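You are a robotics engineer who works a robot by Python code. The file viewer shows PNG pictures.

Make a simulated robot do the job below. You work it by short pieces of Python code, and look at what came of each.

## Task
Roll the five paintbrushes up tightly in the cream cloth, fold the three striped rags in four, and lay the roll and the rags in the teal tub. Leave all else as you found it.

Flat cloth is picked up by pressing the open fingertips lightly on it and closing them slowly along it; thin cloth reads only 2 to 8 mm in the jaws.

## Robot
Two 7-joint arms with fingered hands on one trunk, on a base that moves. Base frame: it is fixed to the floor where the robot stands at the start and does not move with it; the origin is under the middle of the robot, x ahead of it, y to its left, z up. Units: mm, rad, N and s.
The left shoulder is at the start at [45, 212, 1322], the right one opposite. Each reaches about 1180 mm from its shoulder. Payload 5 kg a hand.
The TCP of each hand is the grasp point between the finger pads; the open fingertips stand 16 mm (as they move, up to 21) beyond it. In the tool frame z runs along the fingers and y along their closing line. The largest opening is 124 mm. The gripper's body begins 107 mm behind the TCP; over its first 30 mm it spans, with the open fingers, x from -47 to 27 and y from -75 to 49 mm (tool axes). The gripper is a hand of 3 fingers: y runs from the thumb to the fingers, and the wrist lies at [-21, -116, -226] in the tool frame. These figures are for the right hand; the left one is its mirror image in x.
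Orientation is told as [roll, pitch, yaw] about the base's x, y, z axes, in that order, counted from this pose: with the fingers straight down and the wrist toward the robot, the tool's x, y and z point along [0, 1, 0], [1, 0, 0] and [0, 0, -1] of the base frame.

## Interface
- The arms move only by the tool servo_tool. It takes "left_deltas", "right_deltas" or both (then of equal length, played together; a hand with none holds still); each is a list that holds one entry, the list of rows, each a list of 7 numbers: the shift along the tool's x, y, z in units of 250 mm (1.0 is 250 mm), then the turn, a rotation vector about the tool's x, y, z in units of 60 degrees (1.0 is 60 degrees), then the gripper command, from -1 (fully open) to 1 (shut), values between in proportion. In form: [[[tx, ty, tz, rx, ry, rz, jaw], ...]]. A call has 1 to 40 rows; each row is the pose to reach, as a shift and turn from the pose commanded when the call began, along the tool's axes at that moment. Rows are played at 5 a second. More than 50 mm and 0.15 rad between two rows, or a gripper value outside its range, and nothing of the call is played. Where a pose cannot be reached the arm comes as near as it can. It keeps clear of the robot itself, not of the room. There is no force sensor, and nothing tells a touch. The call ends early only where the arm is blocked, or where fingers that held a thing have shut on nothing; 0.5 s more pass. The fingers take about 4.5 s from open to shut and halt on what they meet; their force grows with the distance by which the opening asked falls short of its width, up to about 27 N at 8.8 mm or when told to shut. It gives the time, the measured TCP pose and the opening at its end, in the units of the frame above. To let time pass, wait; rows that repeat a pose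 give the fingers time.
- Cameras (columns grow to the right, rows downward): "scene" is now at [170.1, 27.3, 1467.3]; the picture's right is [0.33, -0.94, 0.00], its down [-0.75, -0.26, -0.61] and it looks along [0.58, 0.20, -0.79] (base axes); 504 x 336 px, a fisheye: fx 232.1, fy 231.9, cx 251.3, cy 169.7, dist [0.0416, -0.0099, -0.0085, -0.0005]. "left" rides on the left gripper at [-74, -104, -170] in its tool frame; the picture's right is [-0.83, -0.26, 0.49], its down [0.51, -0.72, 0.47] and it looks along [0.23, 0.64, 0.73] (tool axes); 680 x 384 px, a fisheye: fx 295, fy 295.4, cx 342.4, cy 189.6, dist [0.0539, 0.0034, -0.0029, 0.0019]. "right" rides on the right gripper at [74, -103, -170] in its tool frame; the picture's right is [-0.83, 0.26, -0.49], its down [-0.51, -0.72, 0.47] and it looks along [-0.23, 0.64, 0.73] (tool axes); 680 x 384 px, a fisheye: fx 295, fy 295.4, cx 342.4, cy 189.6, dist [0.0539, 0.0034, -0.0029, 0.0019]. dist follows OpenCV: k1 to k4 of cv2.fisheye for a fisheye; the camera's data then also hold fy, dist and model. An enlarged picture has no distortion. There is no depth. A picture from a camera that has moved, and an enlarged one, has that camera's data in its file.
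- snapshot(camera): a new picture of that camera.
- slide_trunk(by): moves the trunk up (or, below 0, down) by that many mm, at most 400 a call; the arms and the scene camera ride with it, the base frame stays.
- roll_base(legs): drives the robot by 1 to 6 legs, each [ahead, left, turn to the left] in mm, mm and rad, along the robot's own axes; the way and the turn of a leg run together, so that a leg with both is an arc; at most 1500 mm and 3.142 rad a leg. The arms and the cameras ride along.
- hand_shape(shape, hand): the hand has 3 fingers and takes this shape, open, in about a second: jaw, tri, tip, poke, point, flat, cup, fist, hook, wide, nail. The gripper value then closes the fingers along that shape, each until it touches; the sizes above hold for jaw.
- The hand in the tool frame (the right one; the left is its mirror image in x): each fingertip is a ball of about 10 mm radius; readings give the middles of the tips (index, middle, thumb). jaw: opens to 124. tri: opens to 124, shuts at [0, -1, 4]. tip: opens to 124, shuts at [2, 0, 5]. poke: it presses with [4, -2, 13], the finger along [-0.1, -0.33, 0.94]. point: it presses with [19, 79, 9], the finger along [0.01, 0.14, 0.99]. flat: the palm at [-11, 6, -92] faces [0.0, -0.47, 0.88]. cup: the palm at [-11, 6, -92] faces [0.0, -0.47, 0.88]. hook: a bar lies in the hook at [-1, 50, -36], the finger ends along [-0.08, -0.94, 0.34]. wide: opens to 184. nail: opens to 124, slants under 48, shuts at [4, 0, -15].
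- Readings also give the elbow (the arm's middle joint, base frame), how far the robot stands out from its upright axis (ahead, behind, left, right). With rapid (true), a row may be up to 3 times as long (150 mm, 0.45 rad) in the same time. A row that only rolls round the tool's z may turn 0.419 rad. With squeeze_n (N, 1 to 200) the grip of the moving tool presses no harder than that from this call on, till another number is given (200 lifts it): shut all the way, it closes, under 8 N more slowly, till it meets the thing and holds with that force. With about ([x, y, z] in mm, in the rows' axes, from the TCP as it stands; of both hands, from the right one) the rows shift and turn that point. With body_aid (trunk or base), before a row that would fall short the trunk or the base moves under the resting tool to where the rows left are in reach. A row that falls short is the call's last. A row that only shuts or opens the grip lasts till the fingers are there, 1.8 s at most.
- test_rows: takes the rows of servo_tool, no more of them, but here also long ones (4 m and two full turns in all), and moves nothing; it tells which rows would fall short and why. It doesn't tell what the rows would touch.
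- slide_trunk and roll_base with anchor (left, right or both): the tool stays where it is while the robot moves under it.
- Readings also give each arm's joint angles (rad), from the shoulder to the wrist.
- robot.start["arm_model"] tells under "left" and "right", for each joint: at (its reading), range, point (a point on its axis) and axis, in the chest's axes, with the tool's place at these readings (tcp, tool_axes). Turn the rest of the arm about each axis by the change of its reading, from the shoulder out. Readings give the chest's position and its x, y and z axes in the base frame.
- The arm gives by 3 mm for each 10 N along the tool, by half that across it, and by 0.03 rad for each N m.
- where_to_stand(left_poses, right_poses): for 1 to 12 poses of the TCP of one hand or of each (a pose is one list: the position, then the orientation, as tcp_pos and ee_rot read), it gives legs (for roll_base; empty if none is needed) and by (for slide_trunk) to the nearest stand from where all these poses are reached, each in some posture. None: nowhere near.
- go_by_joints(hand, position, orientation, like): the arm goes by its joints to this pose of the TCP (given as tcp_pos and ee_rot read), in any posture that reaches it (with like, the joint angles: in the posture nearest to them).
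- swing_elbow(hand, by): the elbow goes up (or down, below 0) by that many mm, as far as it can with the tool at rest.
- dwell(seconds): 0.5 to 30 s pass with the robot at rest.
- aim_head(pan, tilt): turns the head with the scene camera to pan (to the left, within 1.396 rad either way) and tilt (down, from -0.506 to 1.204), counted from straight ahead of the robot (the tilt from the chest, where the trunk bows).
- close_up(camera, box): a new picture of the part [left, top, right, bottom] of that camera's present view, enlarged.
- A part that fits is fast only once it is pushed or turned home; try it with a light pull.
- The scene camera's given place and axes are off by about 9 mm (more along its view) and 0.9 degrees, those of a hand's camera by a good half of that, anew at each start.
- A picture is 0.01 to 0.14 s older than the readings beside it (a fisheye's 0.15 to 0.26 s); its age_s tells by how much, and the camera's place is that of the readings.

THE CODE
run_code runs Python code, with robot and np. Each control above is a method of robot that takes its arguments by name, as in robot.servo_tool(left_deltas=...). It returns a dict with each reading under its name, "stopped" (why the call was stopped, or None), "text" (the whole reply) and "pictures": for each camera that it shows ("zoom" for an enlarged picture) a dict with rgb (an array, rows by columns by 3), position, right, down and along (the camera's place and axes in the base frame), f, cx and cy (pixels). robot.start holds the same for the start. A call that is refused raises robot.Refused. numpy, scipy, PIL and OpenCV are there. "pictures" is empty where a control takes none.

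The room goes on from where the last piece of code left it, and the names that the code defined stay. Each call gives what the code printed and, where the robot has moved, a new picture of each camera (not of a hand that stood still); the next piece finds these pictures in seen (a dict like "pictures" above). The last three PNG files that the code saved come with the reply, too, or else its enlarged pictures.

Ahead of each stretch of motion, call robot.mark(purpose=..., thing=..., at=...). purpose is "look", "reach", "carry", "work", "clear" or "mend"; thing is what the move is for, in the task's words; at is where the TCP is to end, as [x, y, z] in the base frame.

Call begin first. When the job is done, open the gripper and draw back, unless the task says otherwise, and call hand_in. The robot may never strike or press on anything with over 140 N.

Request:
begin()

```text
The code runs in /workdir/runs/start0.
time: 0.0
left_tcp_pos: [427.2, 426.4, 1084.6]
left_ee_rot: [0.002, -0.001, 0.002]
left_grip_width: 123.6
left_shape: jaw
left_fingertips: [[-8.4, 70.7, 4.3], [15.6, 70.8, 5.1], [-0.2, -71.7, 1.7]]
left_joint angles: [2.101, -0.407, 1.782, 2.512, -1.026, -1.674, -2.117]
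left_elbow: [489.9, 54.0, 1410.0]
right_tcp_pos: [811.8, -51.3, 916.9]
right_ee_rot: [-0.004, -0.002, 0.007]
right_grip_width: 123.8
right_shape: jaw
right_fingertips: [[8.7, 71.0, 3.8], [-17.5, 71.9, 5.8], [0.1, -72.2, 1.7]]
right_joint angles: [1.201, 0.447, -0.962, 1.611, 0.456, -1.395, 0.867]
right_elbow: [400.9, -392.0, 1056.0]
trunk travel left (down, up): [-508.0, 55.0]
robot x, y, heading: [1.7, 1.7, -0.001]
stands out: [910.0, 260.0, 500.0, 490.0]
chest position: [26.0, -0.1, 1328.5]
chest axes: [[0.9497, 0.0, -0.3132], [0.0, 1.0, 0.0], [0.3132, 0.0, 0.9497]]
head pan, tilt: [0.337, 0.913]
at 0 s; pictures: scene, right, left
```

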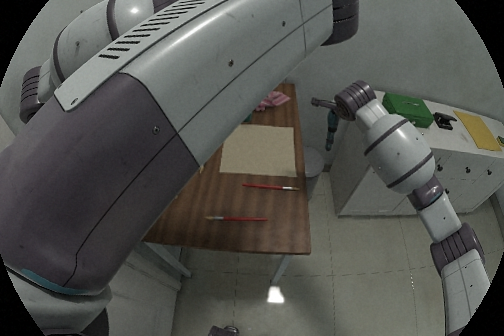

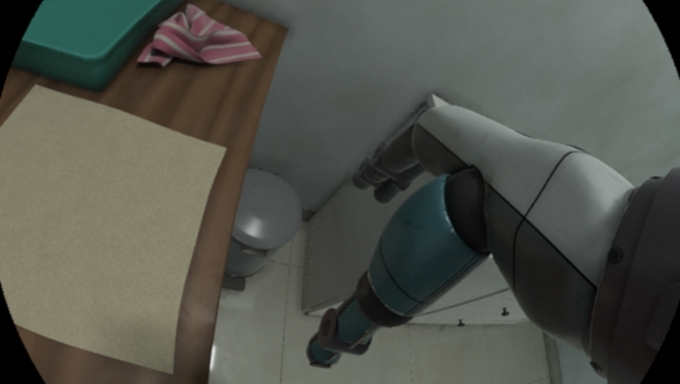

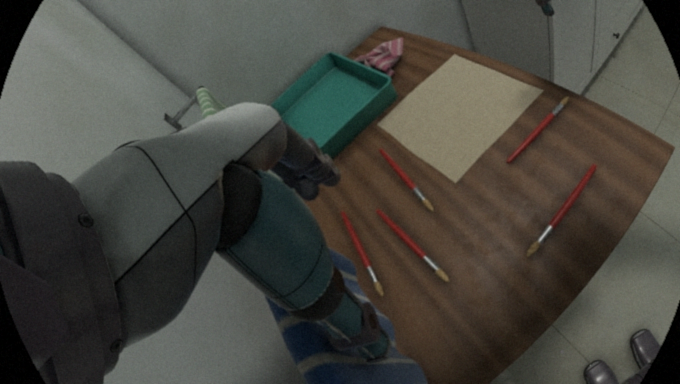

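```python
import json
s=robot.start
for k,v in s.items():
    if k=='pictures':
        for c,p in v.items():
            print(c,{kk:(vv if kk!='rgb' else vv.shape) for kk,vv in p.items()})
    else: print(k,v)
from PIL import Image
for c,p in s['pictures'].items():
    im=Image.fromarray(p['rgb']); im.resize((im.width*2,im.height*2),Image.LANCZOS).save(f'start_{c}.png')
print([m for m in dir(robot) if not m.startswith('_')])
```

```text
stopped None
text time: 0.0
left_tcp_pos: [427.2, 426.4, 1084.6]
left_ee_rot: [0.002, -0.001, 0.002]
left_grip_width: 123.6
left_shape: jaw
left_fingertips: [[-8.4, 70.7, 4.3], [15.6, 70.8, 5.1], [-0.2, -71.7, 1.7]]
left_joint angles: [2.101, -0.407, 1.782, 2.512, -1.026, -1.674, -2.117]
left_elbow: [489.9, 54.0, 1410.0]
right_tcp_pos: [811.8, -51.3, 916.9]
right_ee_rot: [-0.004, -0.002, 0.007]
right_grip_width: 123.8
right_shape: jaw
right_fingertips: [[8.7, 71.0, 3.8], [-17.5, 71.9, 5.8], [0.1, -72.2, 1.7]]
right_joint angles: [1.201, 0.447, -0.962, 1.611, 0.456, -1.395, 0.867]
right_elbow: [400.9, -392.0, 1056.0]
trunk travel left (down, up): [-508.0, 55.0]
robot x, y, heading: [1.7, 1.7, -0.001]
stands out: [910.0, 260.0, 500.0, 490.0]
chest position: [26.0, -0.1, 1328.5]
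chest axes: [[0.9497, 0.0, -0.3132], [0.0, 1.0, 0.0], [0.3132, 0.0, 0.9497]]
head pan, tilt: [0.337, 0.913]
time 0.0
left_tcp_pos [427.2, 426.4, 1084.6]
left_ee_rot [0.002, -0.001, 0.002]
left_grip_width 123.6
left_shape jaw
left_fingertips [[-8.4, 70.7, 4.3], [15.6, 70.8, 5.1], [-0.2, -71.7, 1.7]]
left_joint angles [2.101, -0.407, 1.782, 2.512, -1.026, -1.674, -2.117]
left_elbow [489.9, 54.0, 1410.0]
right_tcp_pos [811.8, -51.3, 916.9]
right_ee_rot [-0.004, -0.002, 0.007]
right_grip_width 123.8
right_shape jaw
right_fingertips [[8.7, 71.0, 3.8], [-17.5, 71.9, 5.8], [0.1, -72.2, 1.7]]
right_joint angles [1.201, 0.447, -0.962, 1.611, 0.456, -1.395, 0.867]
right_elbow [400.9, -392.0, 1056.0]
trunk travel left (down, up) [-508.0, 55.0]
robot x, y, heading [1.7, 1.7, -0.001]
stands out [910.0, 260.0, 500.0, 490.0]
chest position [26.0, -0.1, 1328.5]
chest axes [[0.9497, 0.0, -0.3132], [0.0, 1.0, 0.0], [0.3132, 0.0, 0.9497]]
head pan, tilt [0.337, 0.913]
scene {'position': array([ 170.1,   27.3, 1467.3]), 'right': array([ 0.3305, -0.9438,  0.    ]), 'down': array([-0.7465, -0.2614, -0.6119]), 'along': array([ 0.5775,  0.2022, -0.7909]), 'f': 232.1, 'cx': 251.3, 'cy': 169.7, 'fy': 231.9, 'dist': array([ 0.0416, -0.0099, -0.0085, -0.0005]), 'model': 'fisheye', 'age_s': 0.232, 'rgb': (336, 504, 3)}
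right {'position': array([ 707.7,   20.9, 1086.3]), 'right': array([ 0.2683, -0.8258,  0.4959]), 'down': array([-0.7164, -0.5153, -0.4705]), 'along': array([ 0.644 , -0.229 , -0.7299]), 'f': 295.0, 'cx': 342.4, 'cy': 189.6, 'fy': 295.4, 'dist': array([ 0.0539,  0.0034, -0.0029,  0.0019]), 'model': 'fisheye', 'age_s': 0.192, 'rgb': (384, 680, 3)}
left {'position': array([ 323.7,  352.5, 1253.9]), 'right': array([-0.2569, -0.831 , -0.4933]), 'down': array([-0.7227,  0.5041, -0.4729]), 'along': array([ 0.6417,  0.2351, -0.7301]), 'f': 295.0, 'cx': 342.4, 'cy': 189.6, 'fy': 295.4, 'dist': array([ 0.0539,  0.0034, -0.0029,  0.0019]), 'model': 'fisheye', 'age_s': 0.203, 'rgb': (384, 680, 3)}
arm_model {'left': {'at': [2.1012, -0.40736, 1.78146, 2.51083, -1.02643, -1.67377, -2.11691], 'range': [[-1.15192, 2.96706], [-0.40143, 2.56563], [-2.56563, 2.56563], [0.03491, 2.51327], [-2.86234, 2.86234], [-2.00713, 2.00713], [-3.00197, 3.00197]], 'point': [[20.0, 127.9, 0.0], [20.0, 211.7, 0.0], [133.7, 154.9, 66.7], [414.7, 54.4, 222.7], [390.5, 192.1, 181.3], [276.3, 447.2, 71.5], [321.6, 447.4, 40.2]], 'axis': [[0.0, -1.0, 0.0], [-0.5058, 0.0, 0.8626], [-0.7921, 0.3962, -0.4644], [-0.4232, 0.1919, 0.8855], [0.3802, -0.8495, 0.3658], [0.4844, 0.5198, 0.7036], [-0.8228, -0.0026, 0.5683]], 'slides': [False, False, False, False, False, False, False], 'tcp': [457.3, 426.5, -106.1], 'tool_axes': [[-0.0025, 1.0, 0.001], [0.9491, 0.002, 0.3151], [0.3151, 0.0017, -0.9491]]}, 'right': {'at': [1.20148, 0.44768, -0.9608, 1.61164, 0.45605, -1.39365, 0.8683], 'range': [[-1.15192, 2.96706], [-0.40143, 2.56563], [-2.56563, 2.56563], [0.03491, 2.51327], [-2.86234, 2.86234], [-2.00713, 2.00713], [-3.00197, 3.00197]], 'point': [[20.0, -128.0, 0.0], [20.0, -211.7, 0.0], [140.6, -273.9, -46.7], [441.5,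 -392.3, -141.1], [543.5, -299.9, -93.0], [694.5, -72.9, 32.8], [739.8, -72.8, 1.5]], 'axis': [[0.0, -1.0, 0.0], [-0.361, 0.0, -0.9326], [0.8407, -0.4328, -0.3255], [0.0647, -0.5164, 0.8539], [0.503, 0.7559, 0.419], [0.4377, -0.6408, 0.6307], [0.8223, 0.0015, -0.5691]], 'slides': [False, False, False, False, False, False, False], 'tcp': [875.2, -51.5, -145.0], 'tool_axes': [[-0.0052, 1.0, -0.0049], [0.9493, 0.0065, 0.3142], [0.3142, -0.003, -0.9493]]}}
['Refused', 'start']
at 0 s; pictures: start_scene.png, start_right.png, start_left.png
```

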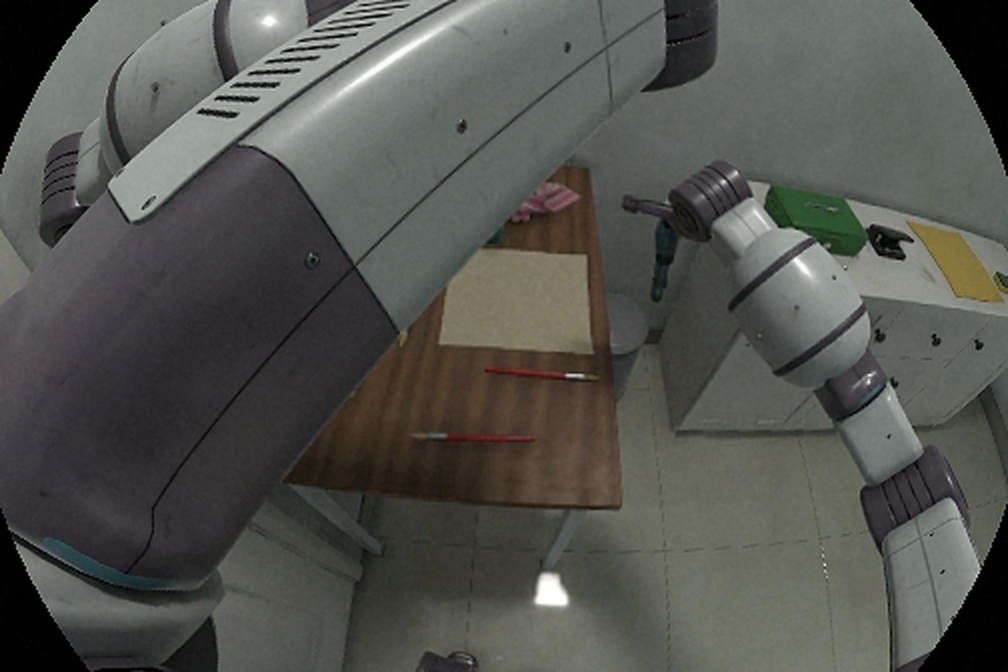

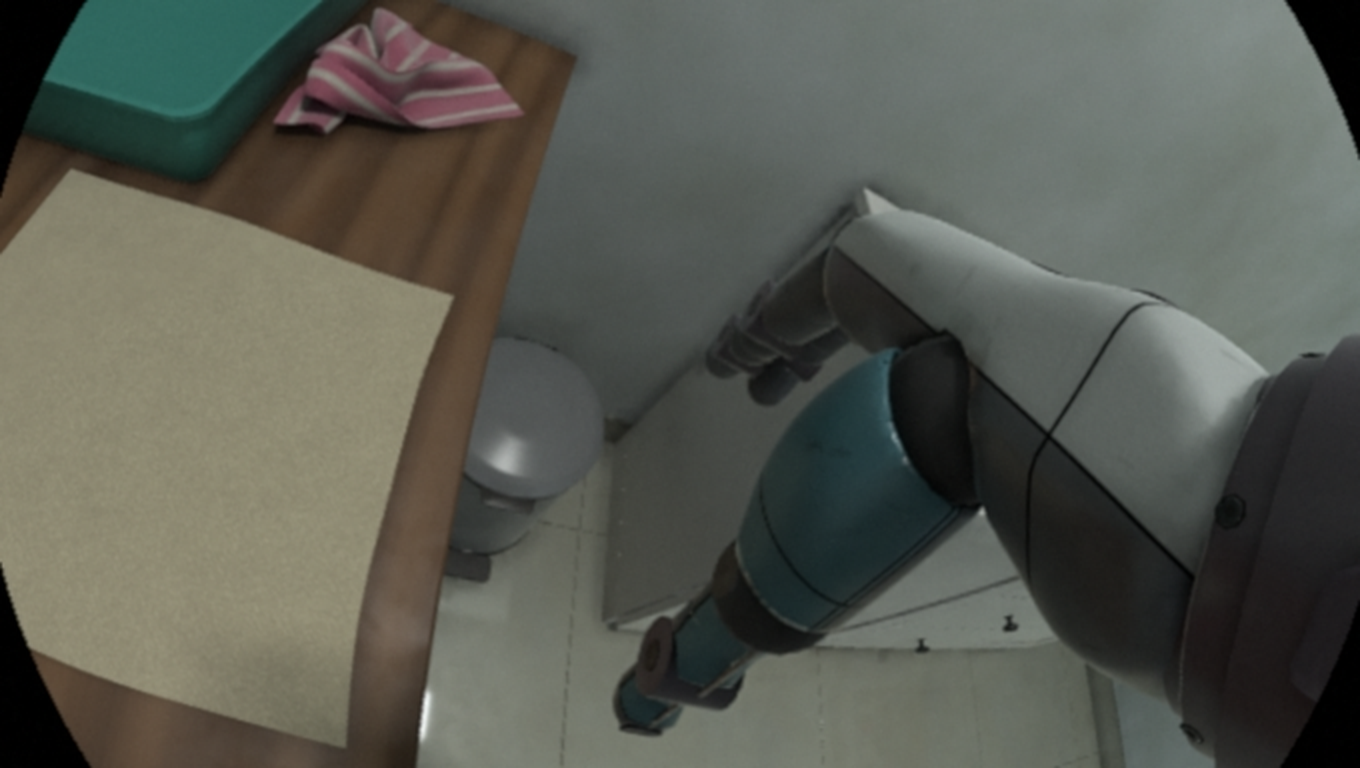

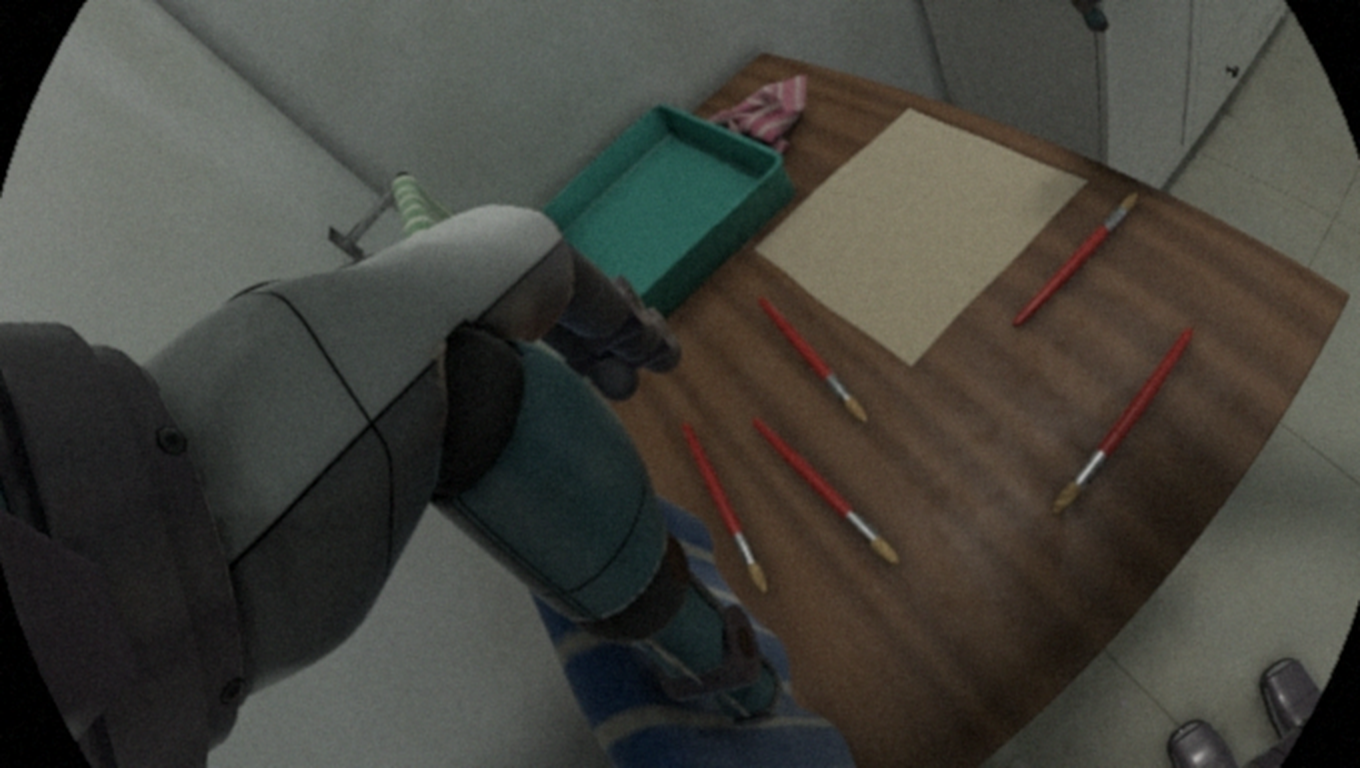

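```python
lib = r'''
import numpy as np, cv2
from PIL import Image, ImageDraw
from scipy.spatial.transform import Rotation as Rot
def camR(p): return np.array([p['right'],p['down'],p['along']],float).T
def ray(p,u,v):
    fx=p['f']; fy=p.get('fy',fx) or fx
    x=(u-p['cx'])/fx; y=(v-p['cy'])/fy
    if p.get('model')=='fisheye':
        td=np.hypot(x,y); k=p['dist']; t=td
        for _ in range(30):
            f=t*(1+k[0]*t**2+k[1]*t**4+k[2]*t**6+k[3]*t**8)-td
            df=1+3*k[0]*t**2+5*k[1]*t**4+7*k[2]*t**6+9*k[3]*t**8
            t-=f/df
        d=np.array([np.sin(t)*x/max(td,1e-9),np.sin(t)*y/max(td,1e-9),np.cos(t)])
    else:
        d=np.array([x,y,1.]); d/=np.linalg.norm(d)
    d=camR(p)@d
    return d/np.linalg.norm(d)
def proj(p,P):
    P=np.asarray(P,float); q=(P-np.asarray(p['position']))@camR(p)
    fx=p['f']; fy=p.get('fy',fx) or fx
    x,y,z=q[...,0],q[...,1],q[...,2]
    if p.get('model')=='fisheye':
        r=np.hypot(x,y); t=np.arctan2(r,z); k=p['dist']
        td=t*(1+k[0]*t**2+k[1]*t**4+k[2]*t**6+k[3]*t**8)
        td=np.where(t>1.45,10,td)
        s=td/np.maximum(r,1e-9)
        return np.stack([p['cx']+fx*x*s,p['cy']+fy*y*s],-1)
    z=np.where(z<1,1e-3,z)
    return np.stack([p['cx']+fx*x/z,p['cy']+fy*y/z],-1)
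def onz(p,u,v,z):
    d=ray(p,u,v); o=np.asarray(p['position'],float)
    return o+d*(z-o[2])/d[2]
def tri(obs):
    A=np.zeros((3,3)); b=np.zeros(3)
    for p,u,v in obs:
        d=ray(p,u,v); M=np.eye(3)-np.outer(d,d); A+=M; b+=M@np.asarray(p['position'],float)
    X=np.linalg.solve(A,b)
    res=[float(np.linalg.norm(np.cross(ray(p,u,v),X-np.asarray(p['position'])))) for p,u,v in obs]
    return X,np.round(res,1)
def topview(p,z,x0,x1,y0,y1,s=1.0,grid=50,gain=1.0):
    # picture up = +x, picture left = +y
    H=int((x1-x0)*s); W=int((y1-y0)*s)
    X=x1-(np.arange(H)+.5)/s; Y=y1-(np.arange(W)+.5)/s
    XX,YY=np.meshgrid(X,Y,indexing='ij')
    uv=proj(p,np.stack([XX,YY,np.full_like(XX,z)],-1)).astype(np.float32)
    im=cv2.remap(np.ascontiguousarray(p['rgb']),uv[...,0],uv[...,1],cv2.INTER_CUBIC)
    im=np.clip(im.astype(float)*gain,0,255).astype(np.uint8)
    im=Image.fromarray(im)
    if grid:
        d=ImageDraw.Draw(im,'RGBA')
        for x in np.arange(np.ceil(x0/grid)*grid,x1,grid):
            r=(x1-x)*s; d.line([(0,r),(W,r)],fill=(255,255,0,50)); d.text((2,r-10),str(int(x)),fill=(255,255,0,255))
        for y in np.arange(np.ceil(y0/grid)*grid,y1,grid):
            c=(y1-y)*s; d.line([(c,0),(c,H)],fill=(255,255,0,50)); d.text((c+2,2),str(int(y)),fill=(255,255,0,255))
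    return im
R0=np.array([[0,1,0],[1,0,0],[0,0,-1.]]).T
def rpy2R(r): return Rot.from_euler('xyz',r).as_matrix()@R0
def R2rpy(R): return Rot.from_matrix(R@R0.T).as_euler('xyz')
'''
open('lib.py','w').write(lib); exec(lib)
np.set_printoptions(precision=1,suppress=True,linewidth=160)
P0=robot.start['pictures']; S,Lc,Rc=P0['scene'],P0['left'],P0['right']
for nm,obs in dict(
 nearR=[(S,593/2,353/2),(Lc,1087/2,181/2),(Rc,346/2,747/2)],
 farR=[(S,587/2,255/2),(Lc,910/2,108/2),(Rc,453/2,296/2)],
 farL=[(Lc,755/2,248/2),(Rc,72/2,169/2)],
 nearL=[(S,440/2,344/2),(Lc,912/2,365/2)],
 tabNR=[(S,621/2,507/2),(Lc,1348/2,295/2)],
 tabFR=[(S,589/2,168/2),(Lc,762/2,54/2),(Rc,577/2,57/2)],
 ).items():
    print(nm,*tri(obs))
```

```text
nearR [687.3  25.7 784.8] [10.   5.2 12.5]
farR [940.7  96.1 781.6] [12.8  4.4 10.1]
farL [862.4 365.2 773.1] [4.4 4.4]
nearL [599.4 297.6 808.1] [4.3 4.3]
tabNR [429.3 -76.6 779.1] [3.6 3.6]
tabFR [1334.5  172.6  760.6] [15.   6.5  8.9]
at 0 s; pictures: none, as the robot has not moved
```

```python
ims=[topview(p,778,150,1450,-250,1050,s=0.7,grid=100,gain=1.4) for p in (S,Lc,Rc)]
for i,im in enumerate(ims): im.save(f'top{i}.png')
```

```text
at 0 s; pictures: top0.png, top1.png, top2.png
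```

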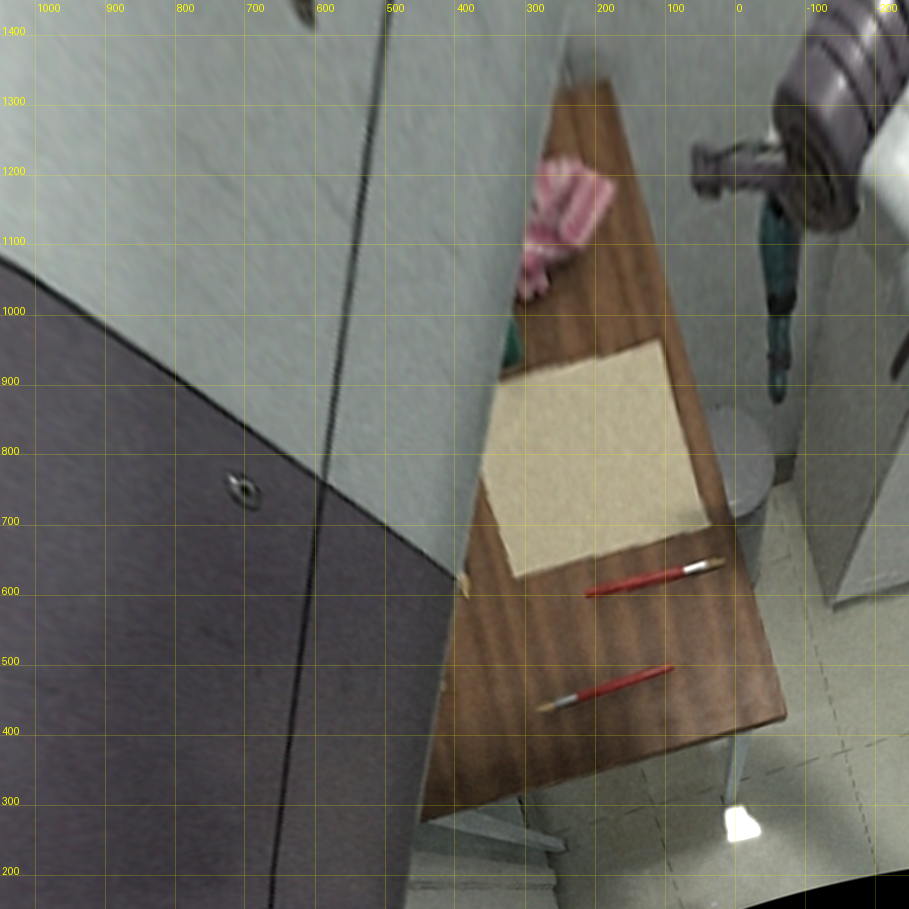

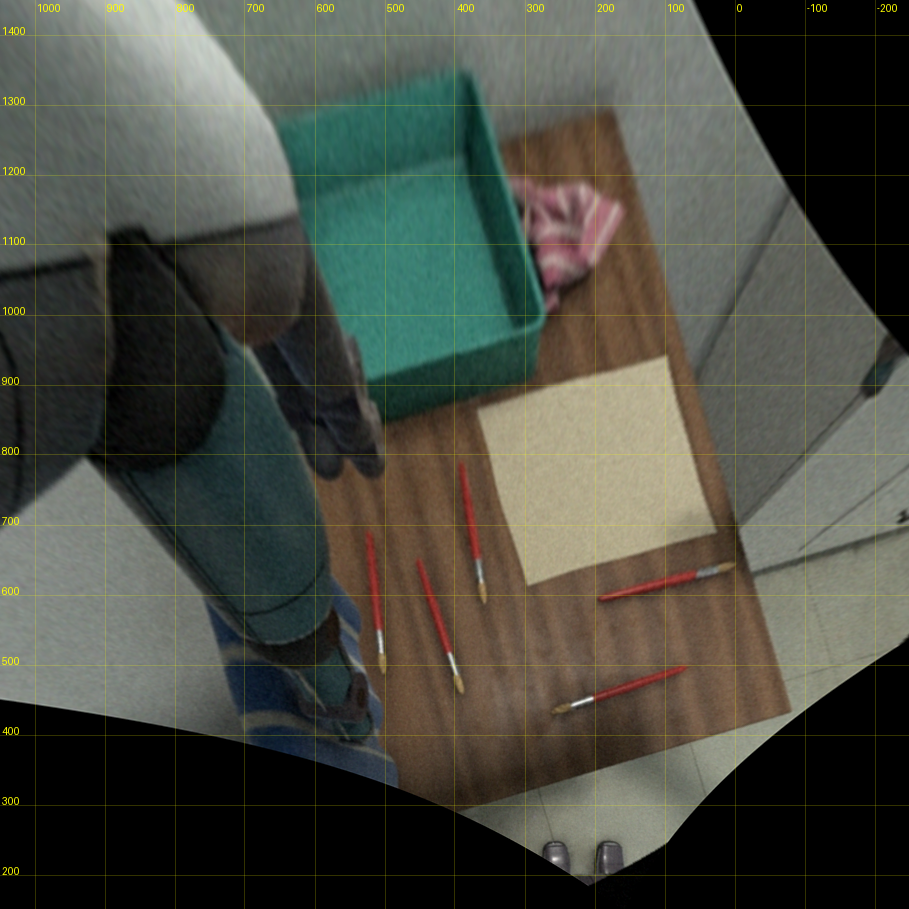

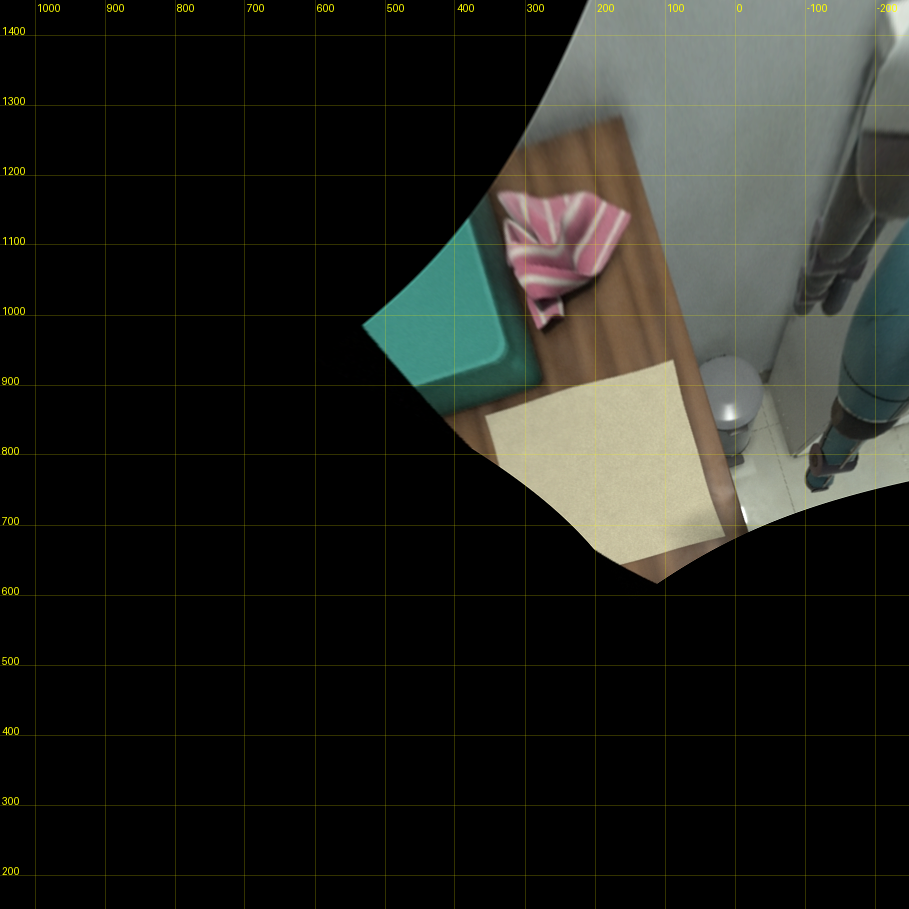

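```python
r=robot.close_up(camera='left',box=[130,50,330,163]); z1=r['pictures']['zoom']; print(z1['rgb'].shape,{k:v for k,v in z1.items() if k!='rgb'})
r=robot.close_up(camera='left',box=[200,220,490,384]); z2=r['pictures']['zoom']
r=robot.close_up(camera='right',box=[110,0,290,100]); z3=r['pictures']['zoom']
print(r['text'])
```

```text
(680, 680, 3) {'position': array([ 323.7,  352.5, 1253.9]), 'right': array([-0.3, -0.8, -0.5]), 'down': array([-0.7,  0.5, -0.5]), 'along': array([ 0.6,  0.2, -0.7]), 'f': 780.5, 'cx': 712.6, 'cy': 609.1, 'age_s': 0.203}
2.46 times; it has an f, cx and cy of its own
at 0 s; pictures: 002_zoom.png, 003_zoom.png, 004_zoom.png
```

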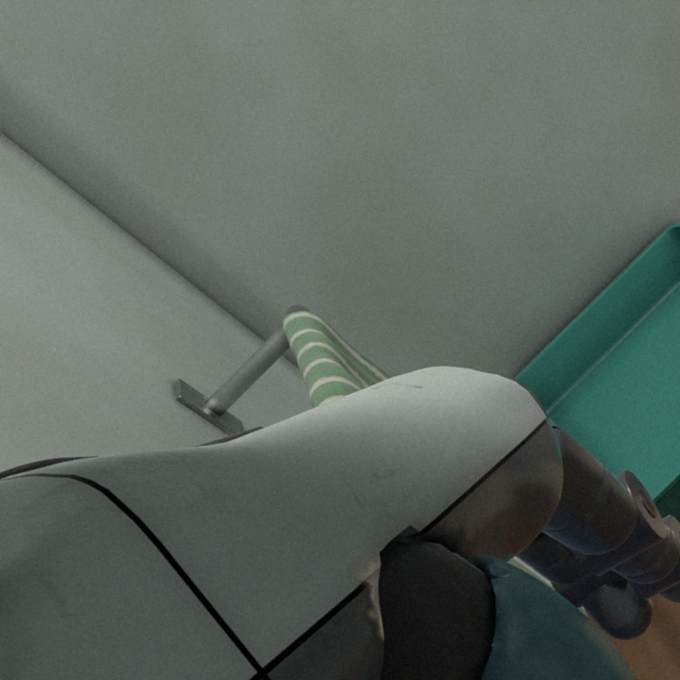

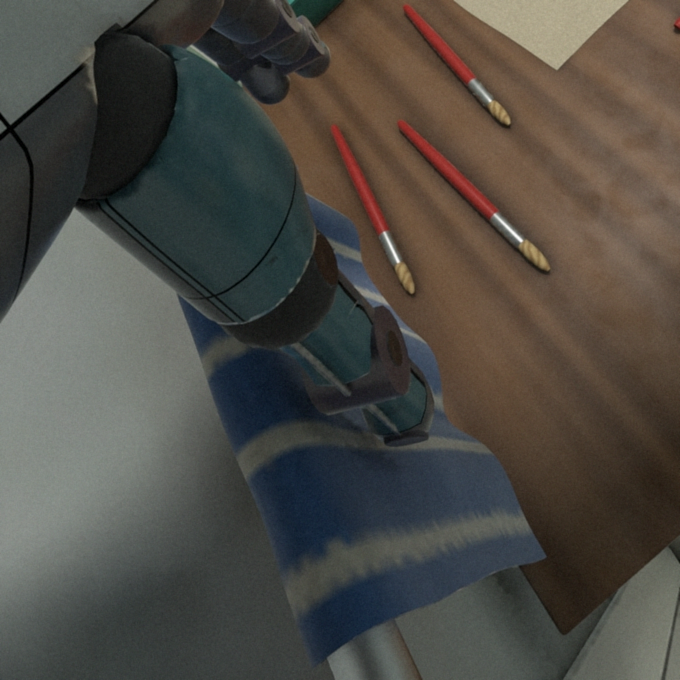

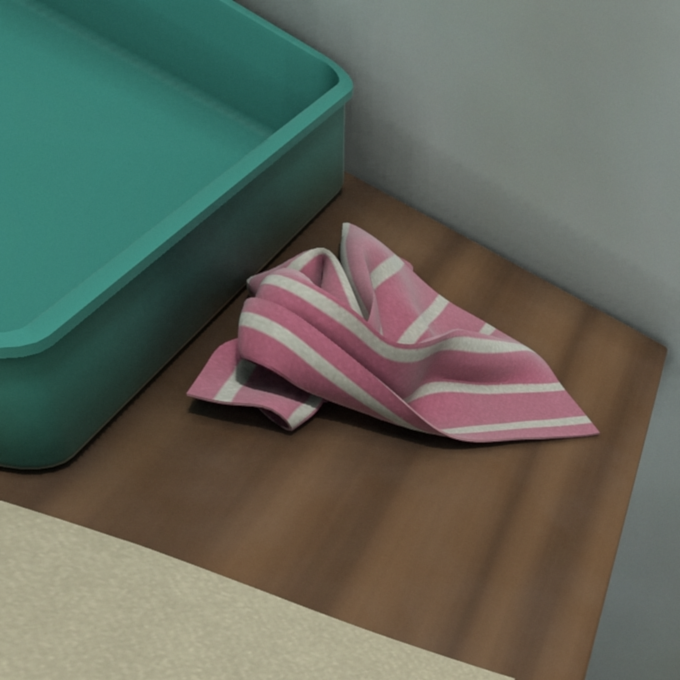

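```python
topview(S,0,-300,1700,-1200,1000,s=0.4,grid=200,gain=1.6).save('top0.png')
r=robot.close_up(camera='scene',box=[100,196,240,336]); z4=r['pictures']['zoom']; Image.fromarray(np.clip(z4['rgb']*1.8,0,255).astype(np.uint8)).save('z4.png')
r=robot.close_up(camera='left',box=[0,0,384,384]); z5=r['pictures']['zoom']; Image.fromarray(np.clip(z5['rgb']*1.4,0,255).astype(np.uint8)).save('z5.png')
```

```text
at 0 s; pictures: top0.png, z4.png, z5.png
```

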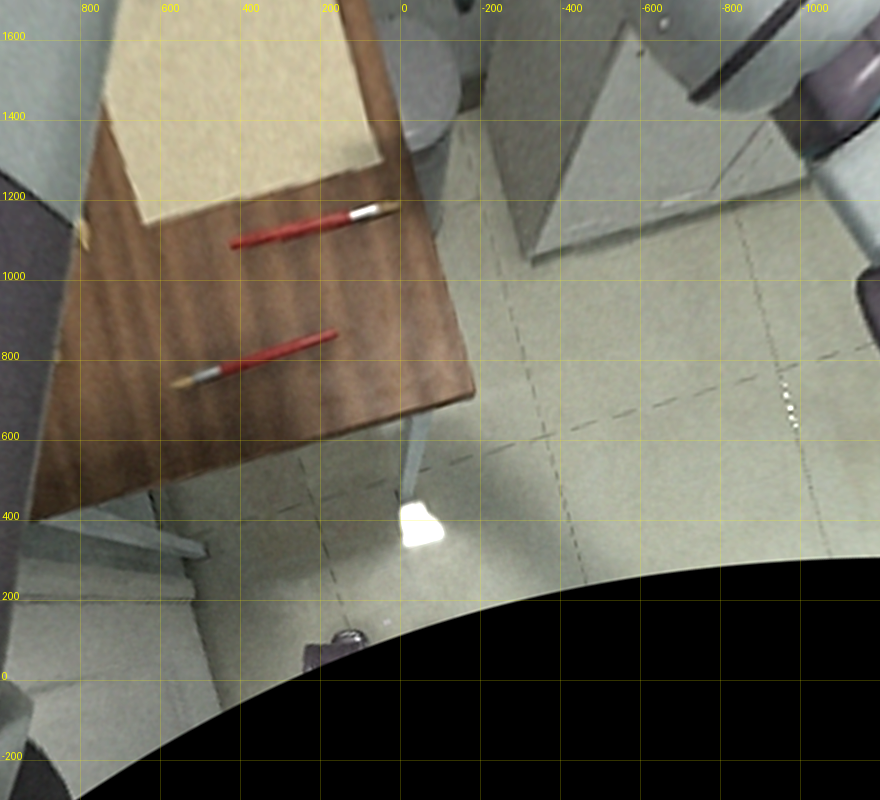

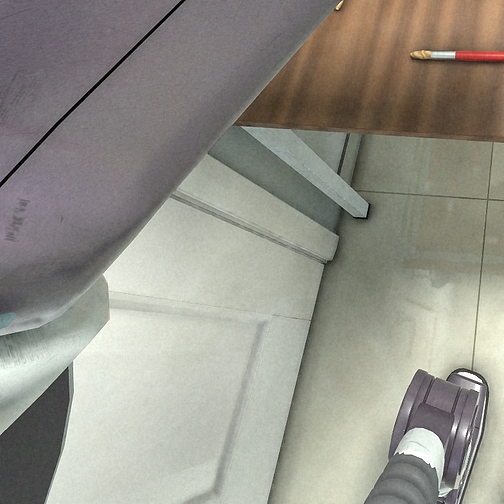

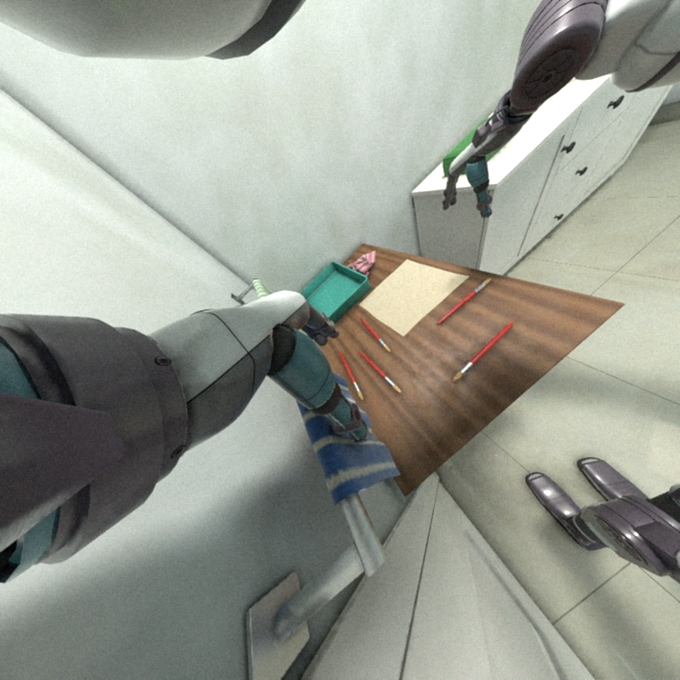

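```python
r=robot.close_up(camera='scene',box=[168,0,504,336]); z6=r['pictures']['zoom']; print(r['text'],z6['f'],z6['cx'],z6['cy'])
r=robot.close_up(camera='left',box=[296,0,680,384]); z7=r['pictures']['zoom']; print(r['text'],z7['f'],z7['cx'],z7['cy'])
r=robot.close_up(camera='right',box=[296,0,680,384]); z8=r['pictures']['zoom']; print(r['text'],z8['f'],z8['cx'],z8['cy'])
```

```text
0.51 times; it has an f, cx and cy of its own 117.5 251.8 251.8
0.54 times; it has an f, cx and cy of its own 158.5 339.9 339.9
0.54 times; it has an f, cx and cy of its own 158.5 339.9 339.9
at 0 s; pictures: 007_zoom.png, 008_zoom.png, 009_zoom.png
```

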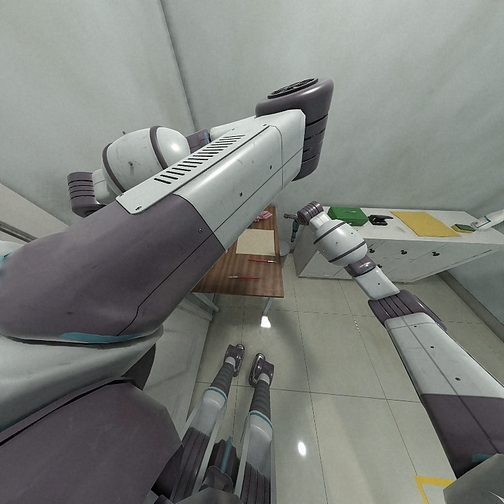

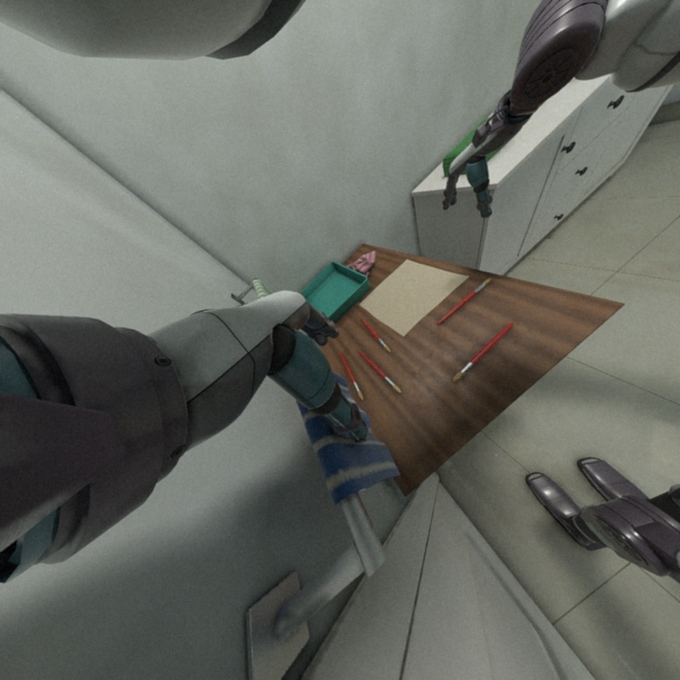

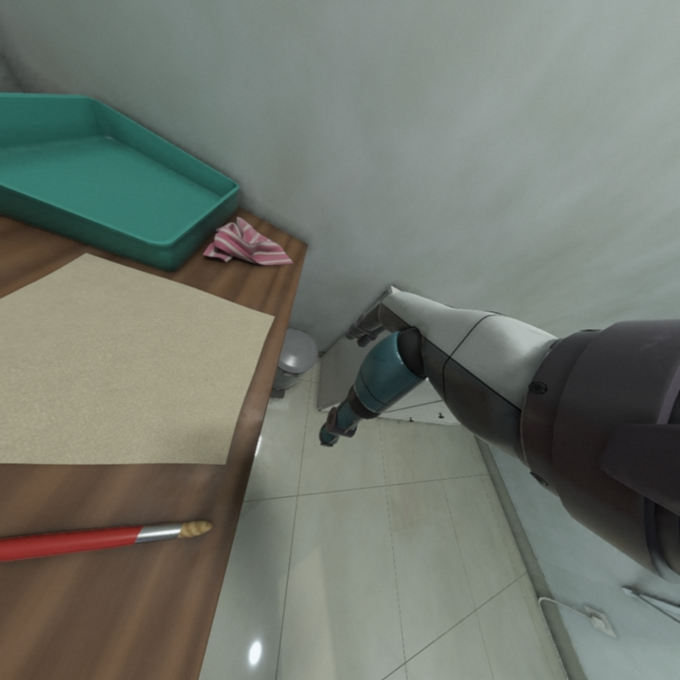

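```python
lib2=r'''
from scipy.optimize import least_squares
AM=robot.start['arm_model']
def fk_chest(h,q):
    m=AM[h]; R=np.eye(3); t=np.zeros(3); pts=[]
    for i in range(7):
        p=np.array(m['point'][i]); a=np.array(m['axis'][i]); a=a/np.linalg.norm(a)
        pts.append(R@p+t)
        Ri=Rot.from_rotvec(a*(q[i]-m['at'][i])).as_matrix()
        t=R@(p-Ri@p)+t; R=R@Ri
    return R@np.array(m['tcp'])+t, R@np.array(m['tool_axes']).T, np.array(pts)
def chest(st): return np.array(st['chest position']),np.array(st['chest axes']).T
def fk(h,q,ch):
    p,R,pts=fk_chest(h,q); c,C=ch
    return C@p+c, C@R, pts@C.T+c
def ik(h,p,R,ch,q0,elbow=None,w=0.0):
    rg=np.array(AM[h]['range']); q0=np.clip(q0,rg[:,0]+1e-3,rg[:,1]-1e-3)
    def f(q):
        pp,RR,pts=fk(h,q,ch)
        e=[pp-p,300*Rot.from_matrix(RR@R.T).as_rotvec(),0.3*(q-q0)]
        if elbow is not None: e.append(w*(pts[3]-elbow))
        return np.concatenate(e)
    s=least_squares(f,q0,bounds=(rg[:,0],rg[:,1]))
    e=f(s.x); return s.x,np.linalg.norm(e[:3]),np.linalg.norm(e[3:6])/300,fk(h,s.x,ch)[2]
'''
open('lib2.py','w').write(lib2); exec(lib2)
st=robot.start
ch0=chest(st)
for h in ('left','right'):
    p,R,pts=fk(h,st[h+'_joint angles'],ch0); print(h,p,R2rpy(R).round(3).tolist(),pts)
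topview(z6,0,-700,1700,-1900,700,s=0.35,grid=200,gain=1.2).save('top0.png')
topview(z8,0,-700,1700,-1900,700,s=0.35,grid=200,gain=1.2).save('top1.png')
topview(z7,0,-700,1700,-1900,700,s=0.35,grid=200,gain=1.2).save('top2.png')
```

```text
left [ 426.5  426.3 1084.2] [0.001, -0.002, 0.003] [[  45.   127.8 1322.2]
 [  45.   211.6 1322.2]
 [ 173.9  154.8 1349.9]
 [ 489.7   54.5 1410. ]
 [ 453.5  192.1 1378.2]
 [ 310.3  446.9 1309.6]
 [ 343.5  447.2 1265.7]]
right [811.1 -51.4 915.5] [-0.005, 0.001, 0.008] [[  45.  -128.1 1322.2]
 [  45.  -211.8 1322.2]
 [ 144.9 -273.9 1240. ]
 [ 401.1 -392.1 1055.9]
 [ 512.9 -299.6 1069.5]
 [ 695.7  -72.4 1141.3]
 [ 728.8  -72.4 1097.3]]
at 0 s; pictures: top0.png, top1.png, top2.png
```

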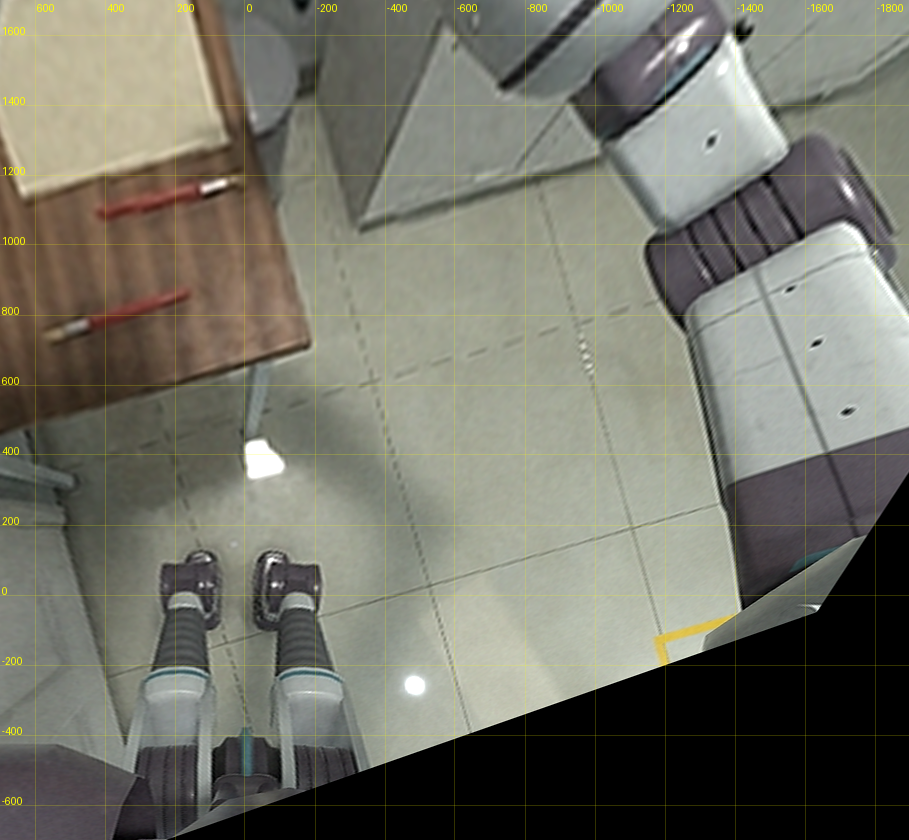

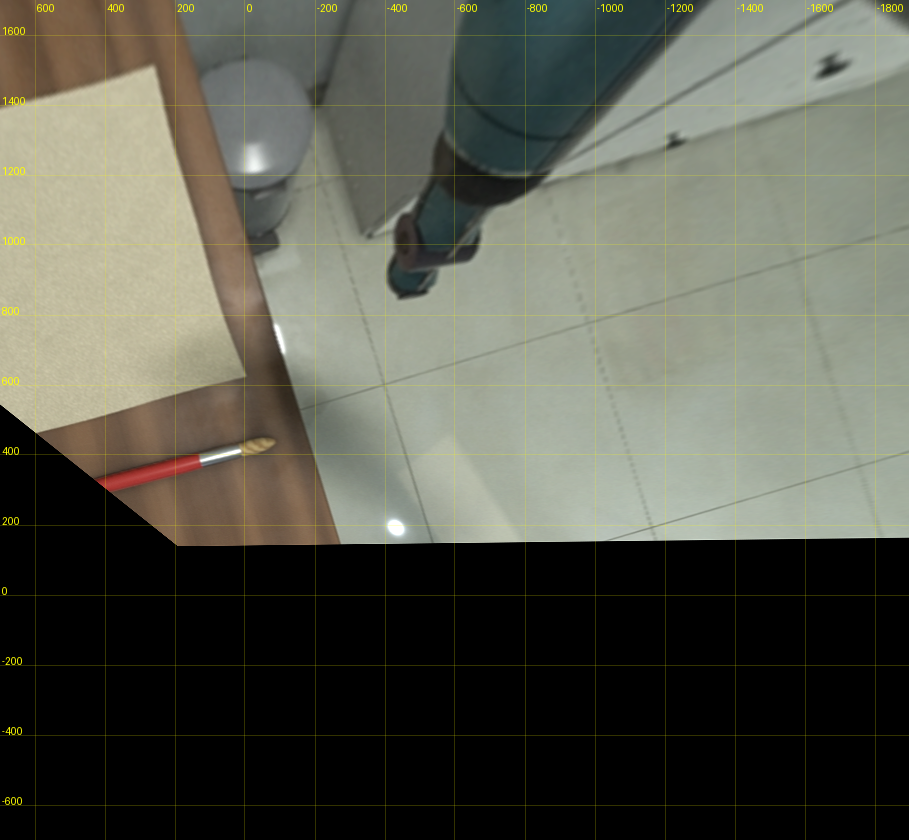

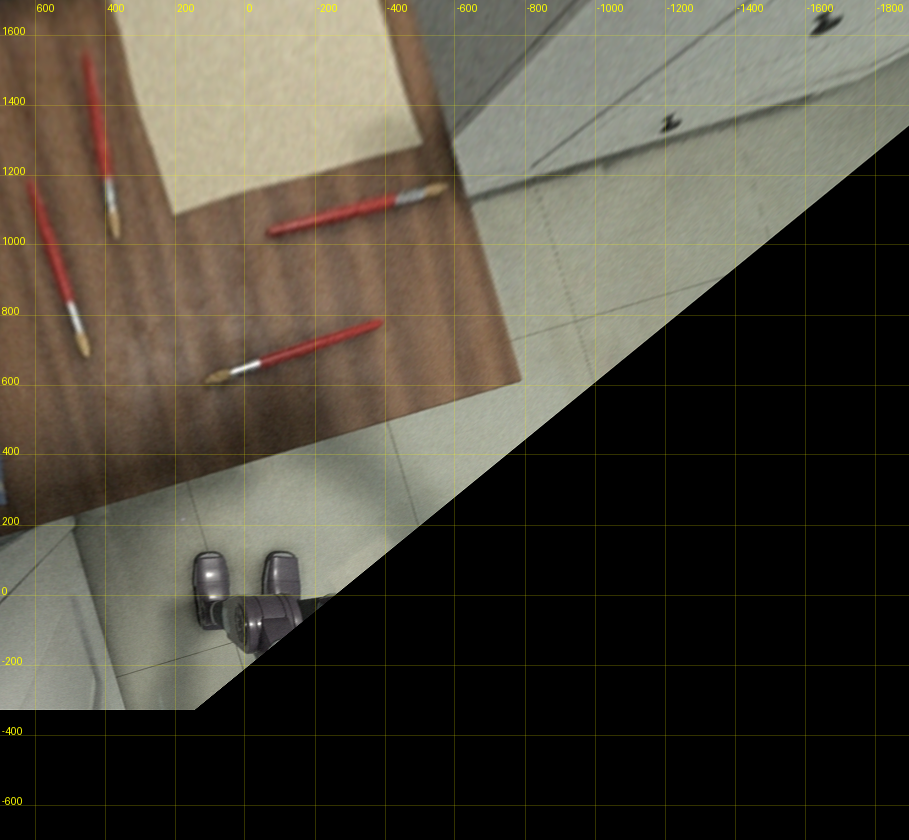

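```python
lib3=r'''
from scipy.interpolate import CubicSpline, PchipInterpolator
from scipy.spatial.transform import Slerp
TH=np.radians(105.6); _u=np.array([np.cos(np.radians(15.6)),np.sin(np.radians(15.6)),0]); _v=np.array([-_u[1],_u[0],0])
WO=590*_u-560*_v; WR=Rot.from_euler('z',TH).as_matrix()
def toW(p): return (np.asarray(p,float)-WO)@WR
def toB(p): return WR@np.asarray(p,float)+WO
def picW(p):
    q=dict(p); q['position']=toW(p['position'])
    for k in ('right','down','along'): q[k]=WR.T@np.asarray(p[k],float)
    return q
def ori(yaw=0,pitch=0,roll=0):
    # degrees; W frame. roll about X, pitch about Y (neg = fingers point forward), then yaw
    return Rot.from_euler('xyz',[roll,pitch,yaw],degrees=True).as_matrix()@R0
def angs(R): return np.degrees(R2rpy(R))[::-1]
'''
open('lib3.py','w').write(lib3); exec(lib3)
print(WO)
chW=(np.array([26,0,1328.5]),ch0[1])
def natq(h): return np.array([0.6,0.7,-0.7,1.9,0.6,-1.4,0.8])*(np.array([1,1,1,1,1,1,1]))
np.set_printoptions(precision=2)
for h,sg in (('right',-1),('left',1)):
  for p,R in [((500,230*sg,1000),ori()),((400,100*sg,796),ori()),((700,100*sg,796),ori()),((900,100*sg,796),ori()),((900,100*sg,1000),ori()),((450,-150,796),ori()),((450,-150,796),ori(pitch=40)),((450,-150,796),ori(pitch=-40)),((500,0,796),ori(yaw=-90*sg))]:
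    q,e1,e2,pts=ik(h,np.array(p,float),R,chW,natq(h))
    print(h,p,angs(R).round(),q,round(e1,1),round(e2,2),pts[3].round())
```

```text
[ 718.9 -380.7    0. ]
right (500, -230, 1000) [0. 0. 0.] [ 0.63  0.98 -0.45  2.51  0.6  -1.62  0.95] 0.0 0.0 [ 162. -600. 1066.]
right (400, -100, 796) [0. 0. 0.] [ 0.33  0.71 -0.84  2.42 -0.1  -1.51  1.04] 0.0 0.0 [  72. -502.  941.]
right (700, -100, 796) [0. 0. 0.] [ 0.81  0.51 -0.78  1.81  0.24 -1.34  0.83] 0.0 0.0 [ 269. -425.  955.]
right (900, -100, 796) [0. 0. 0.] [ 1.12  0.31 -0.81  1.19  0.37 -1.1   0.63] 0.0 0.0 [ 395. -333. 1017.]
right (900, -100, 1000) [0. 0. 0.] [ 1.28  0.36 -0.75  1.4   0.48 -1.42  0.61] 0.0 0.0 [ 436. -356. 1084.]
right (450, -150, 796) [0. 0. 0.] [ 0.35  0.79 -0.73  2.36  0.05 -1.41  1.01] 0.0 0.0 [  85. -533.  969.]
right (450, -150, 796) [ 0. 40.  0.] [ 0.69  0.68 -0.74  2.05  0.81 -1.83  0.89] 0.0 0.0 [ 210. -492.  970.]
right (450, -150, 796) [  0. -40.   0.] [ 0.21  0.88 -1.    2.25 -1.06 -1.13  1.63] 0.0 0.0 [  28. -560.  993.]
right (500, 0, 796) [90.  0.  0.] [ 0.77  0.6  -0.87  1.96  1.12 -1.24 -0.65] 0.0 0.0 [ 247. -459.  964.]
left (500, 230, 1000) [0. 0. 0.] [ 0.63  0.98 -0.45  2.51  0.6  -1.62  0.95] 0.0 0.0 [ 162.  600. 1066.]
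left (400, 100, 796) [0. 0. 0.] [ 0.33  0.71 -0.84  2.42 -0.1  -1.51  1.04] 0.0 0.0 [ 72. 502. 941.]
left (700, 100, 796) [0. 0. 0.] [ 0.81  0.51 -0.78  1.81  0.24 -1.33  0.83] 0.0 0.0 [268. 425. 955.]
left (900, 100, 796) [0. 0. 0.] [ 1.12  0.31 -0.81  1.19  0.37 -1.1   0.63] 0.0 0.0 [ 395.  333. 1017.]
left (900, 100, 1000) [0. 0. 0.] [ 1.29  0.36 -0.75  1.4   0.48 -1.42  0.61] 0.0 0.0 [ 436.  356. 1084.]
left (450, -150, 796) [0. 0. 0.] [ 0.63  0.19 -1.15  2.05 -0.23 -1.74  1.11] 0.0 0.0 [207. 270. 874.]
left (450, -150, 796) [ 0. 40.  0.] [ 0.81  0.11 -0.96  1.77  0.55 -1.97  1.09] 0.0 0.0 [290. 235. 911.]
left (450, -150, 796) [  0. -40.   0.] [ 0.54  0.28 -1.41  1.96 -1.06 -1.48  1.4 ] 0.0 0.0 [153. 309. 865.]
left (500, 0, 796) [-90.   0.   0.] [ 0.77  0.6  -0.87  1.96  1.12 -1.24 -0.65] 0.0 0.0 [247. 459. 964.]
at 0 s; pictures: none, as the robot has not moved
```

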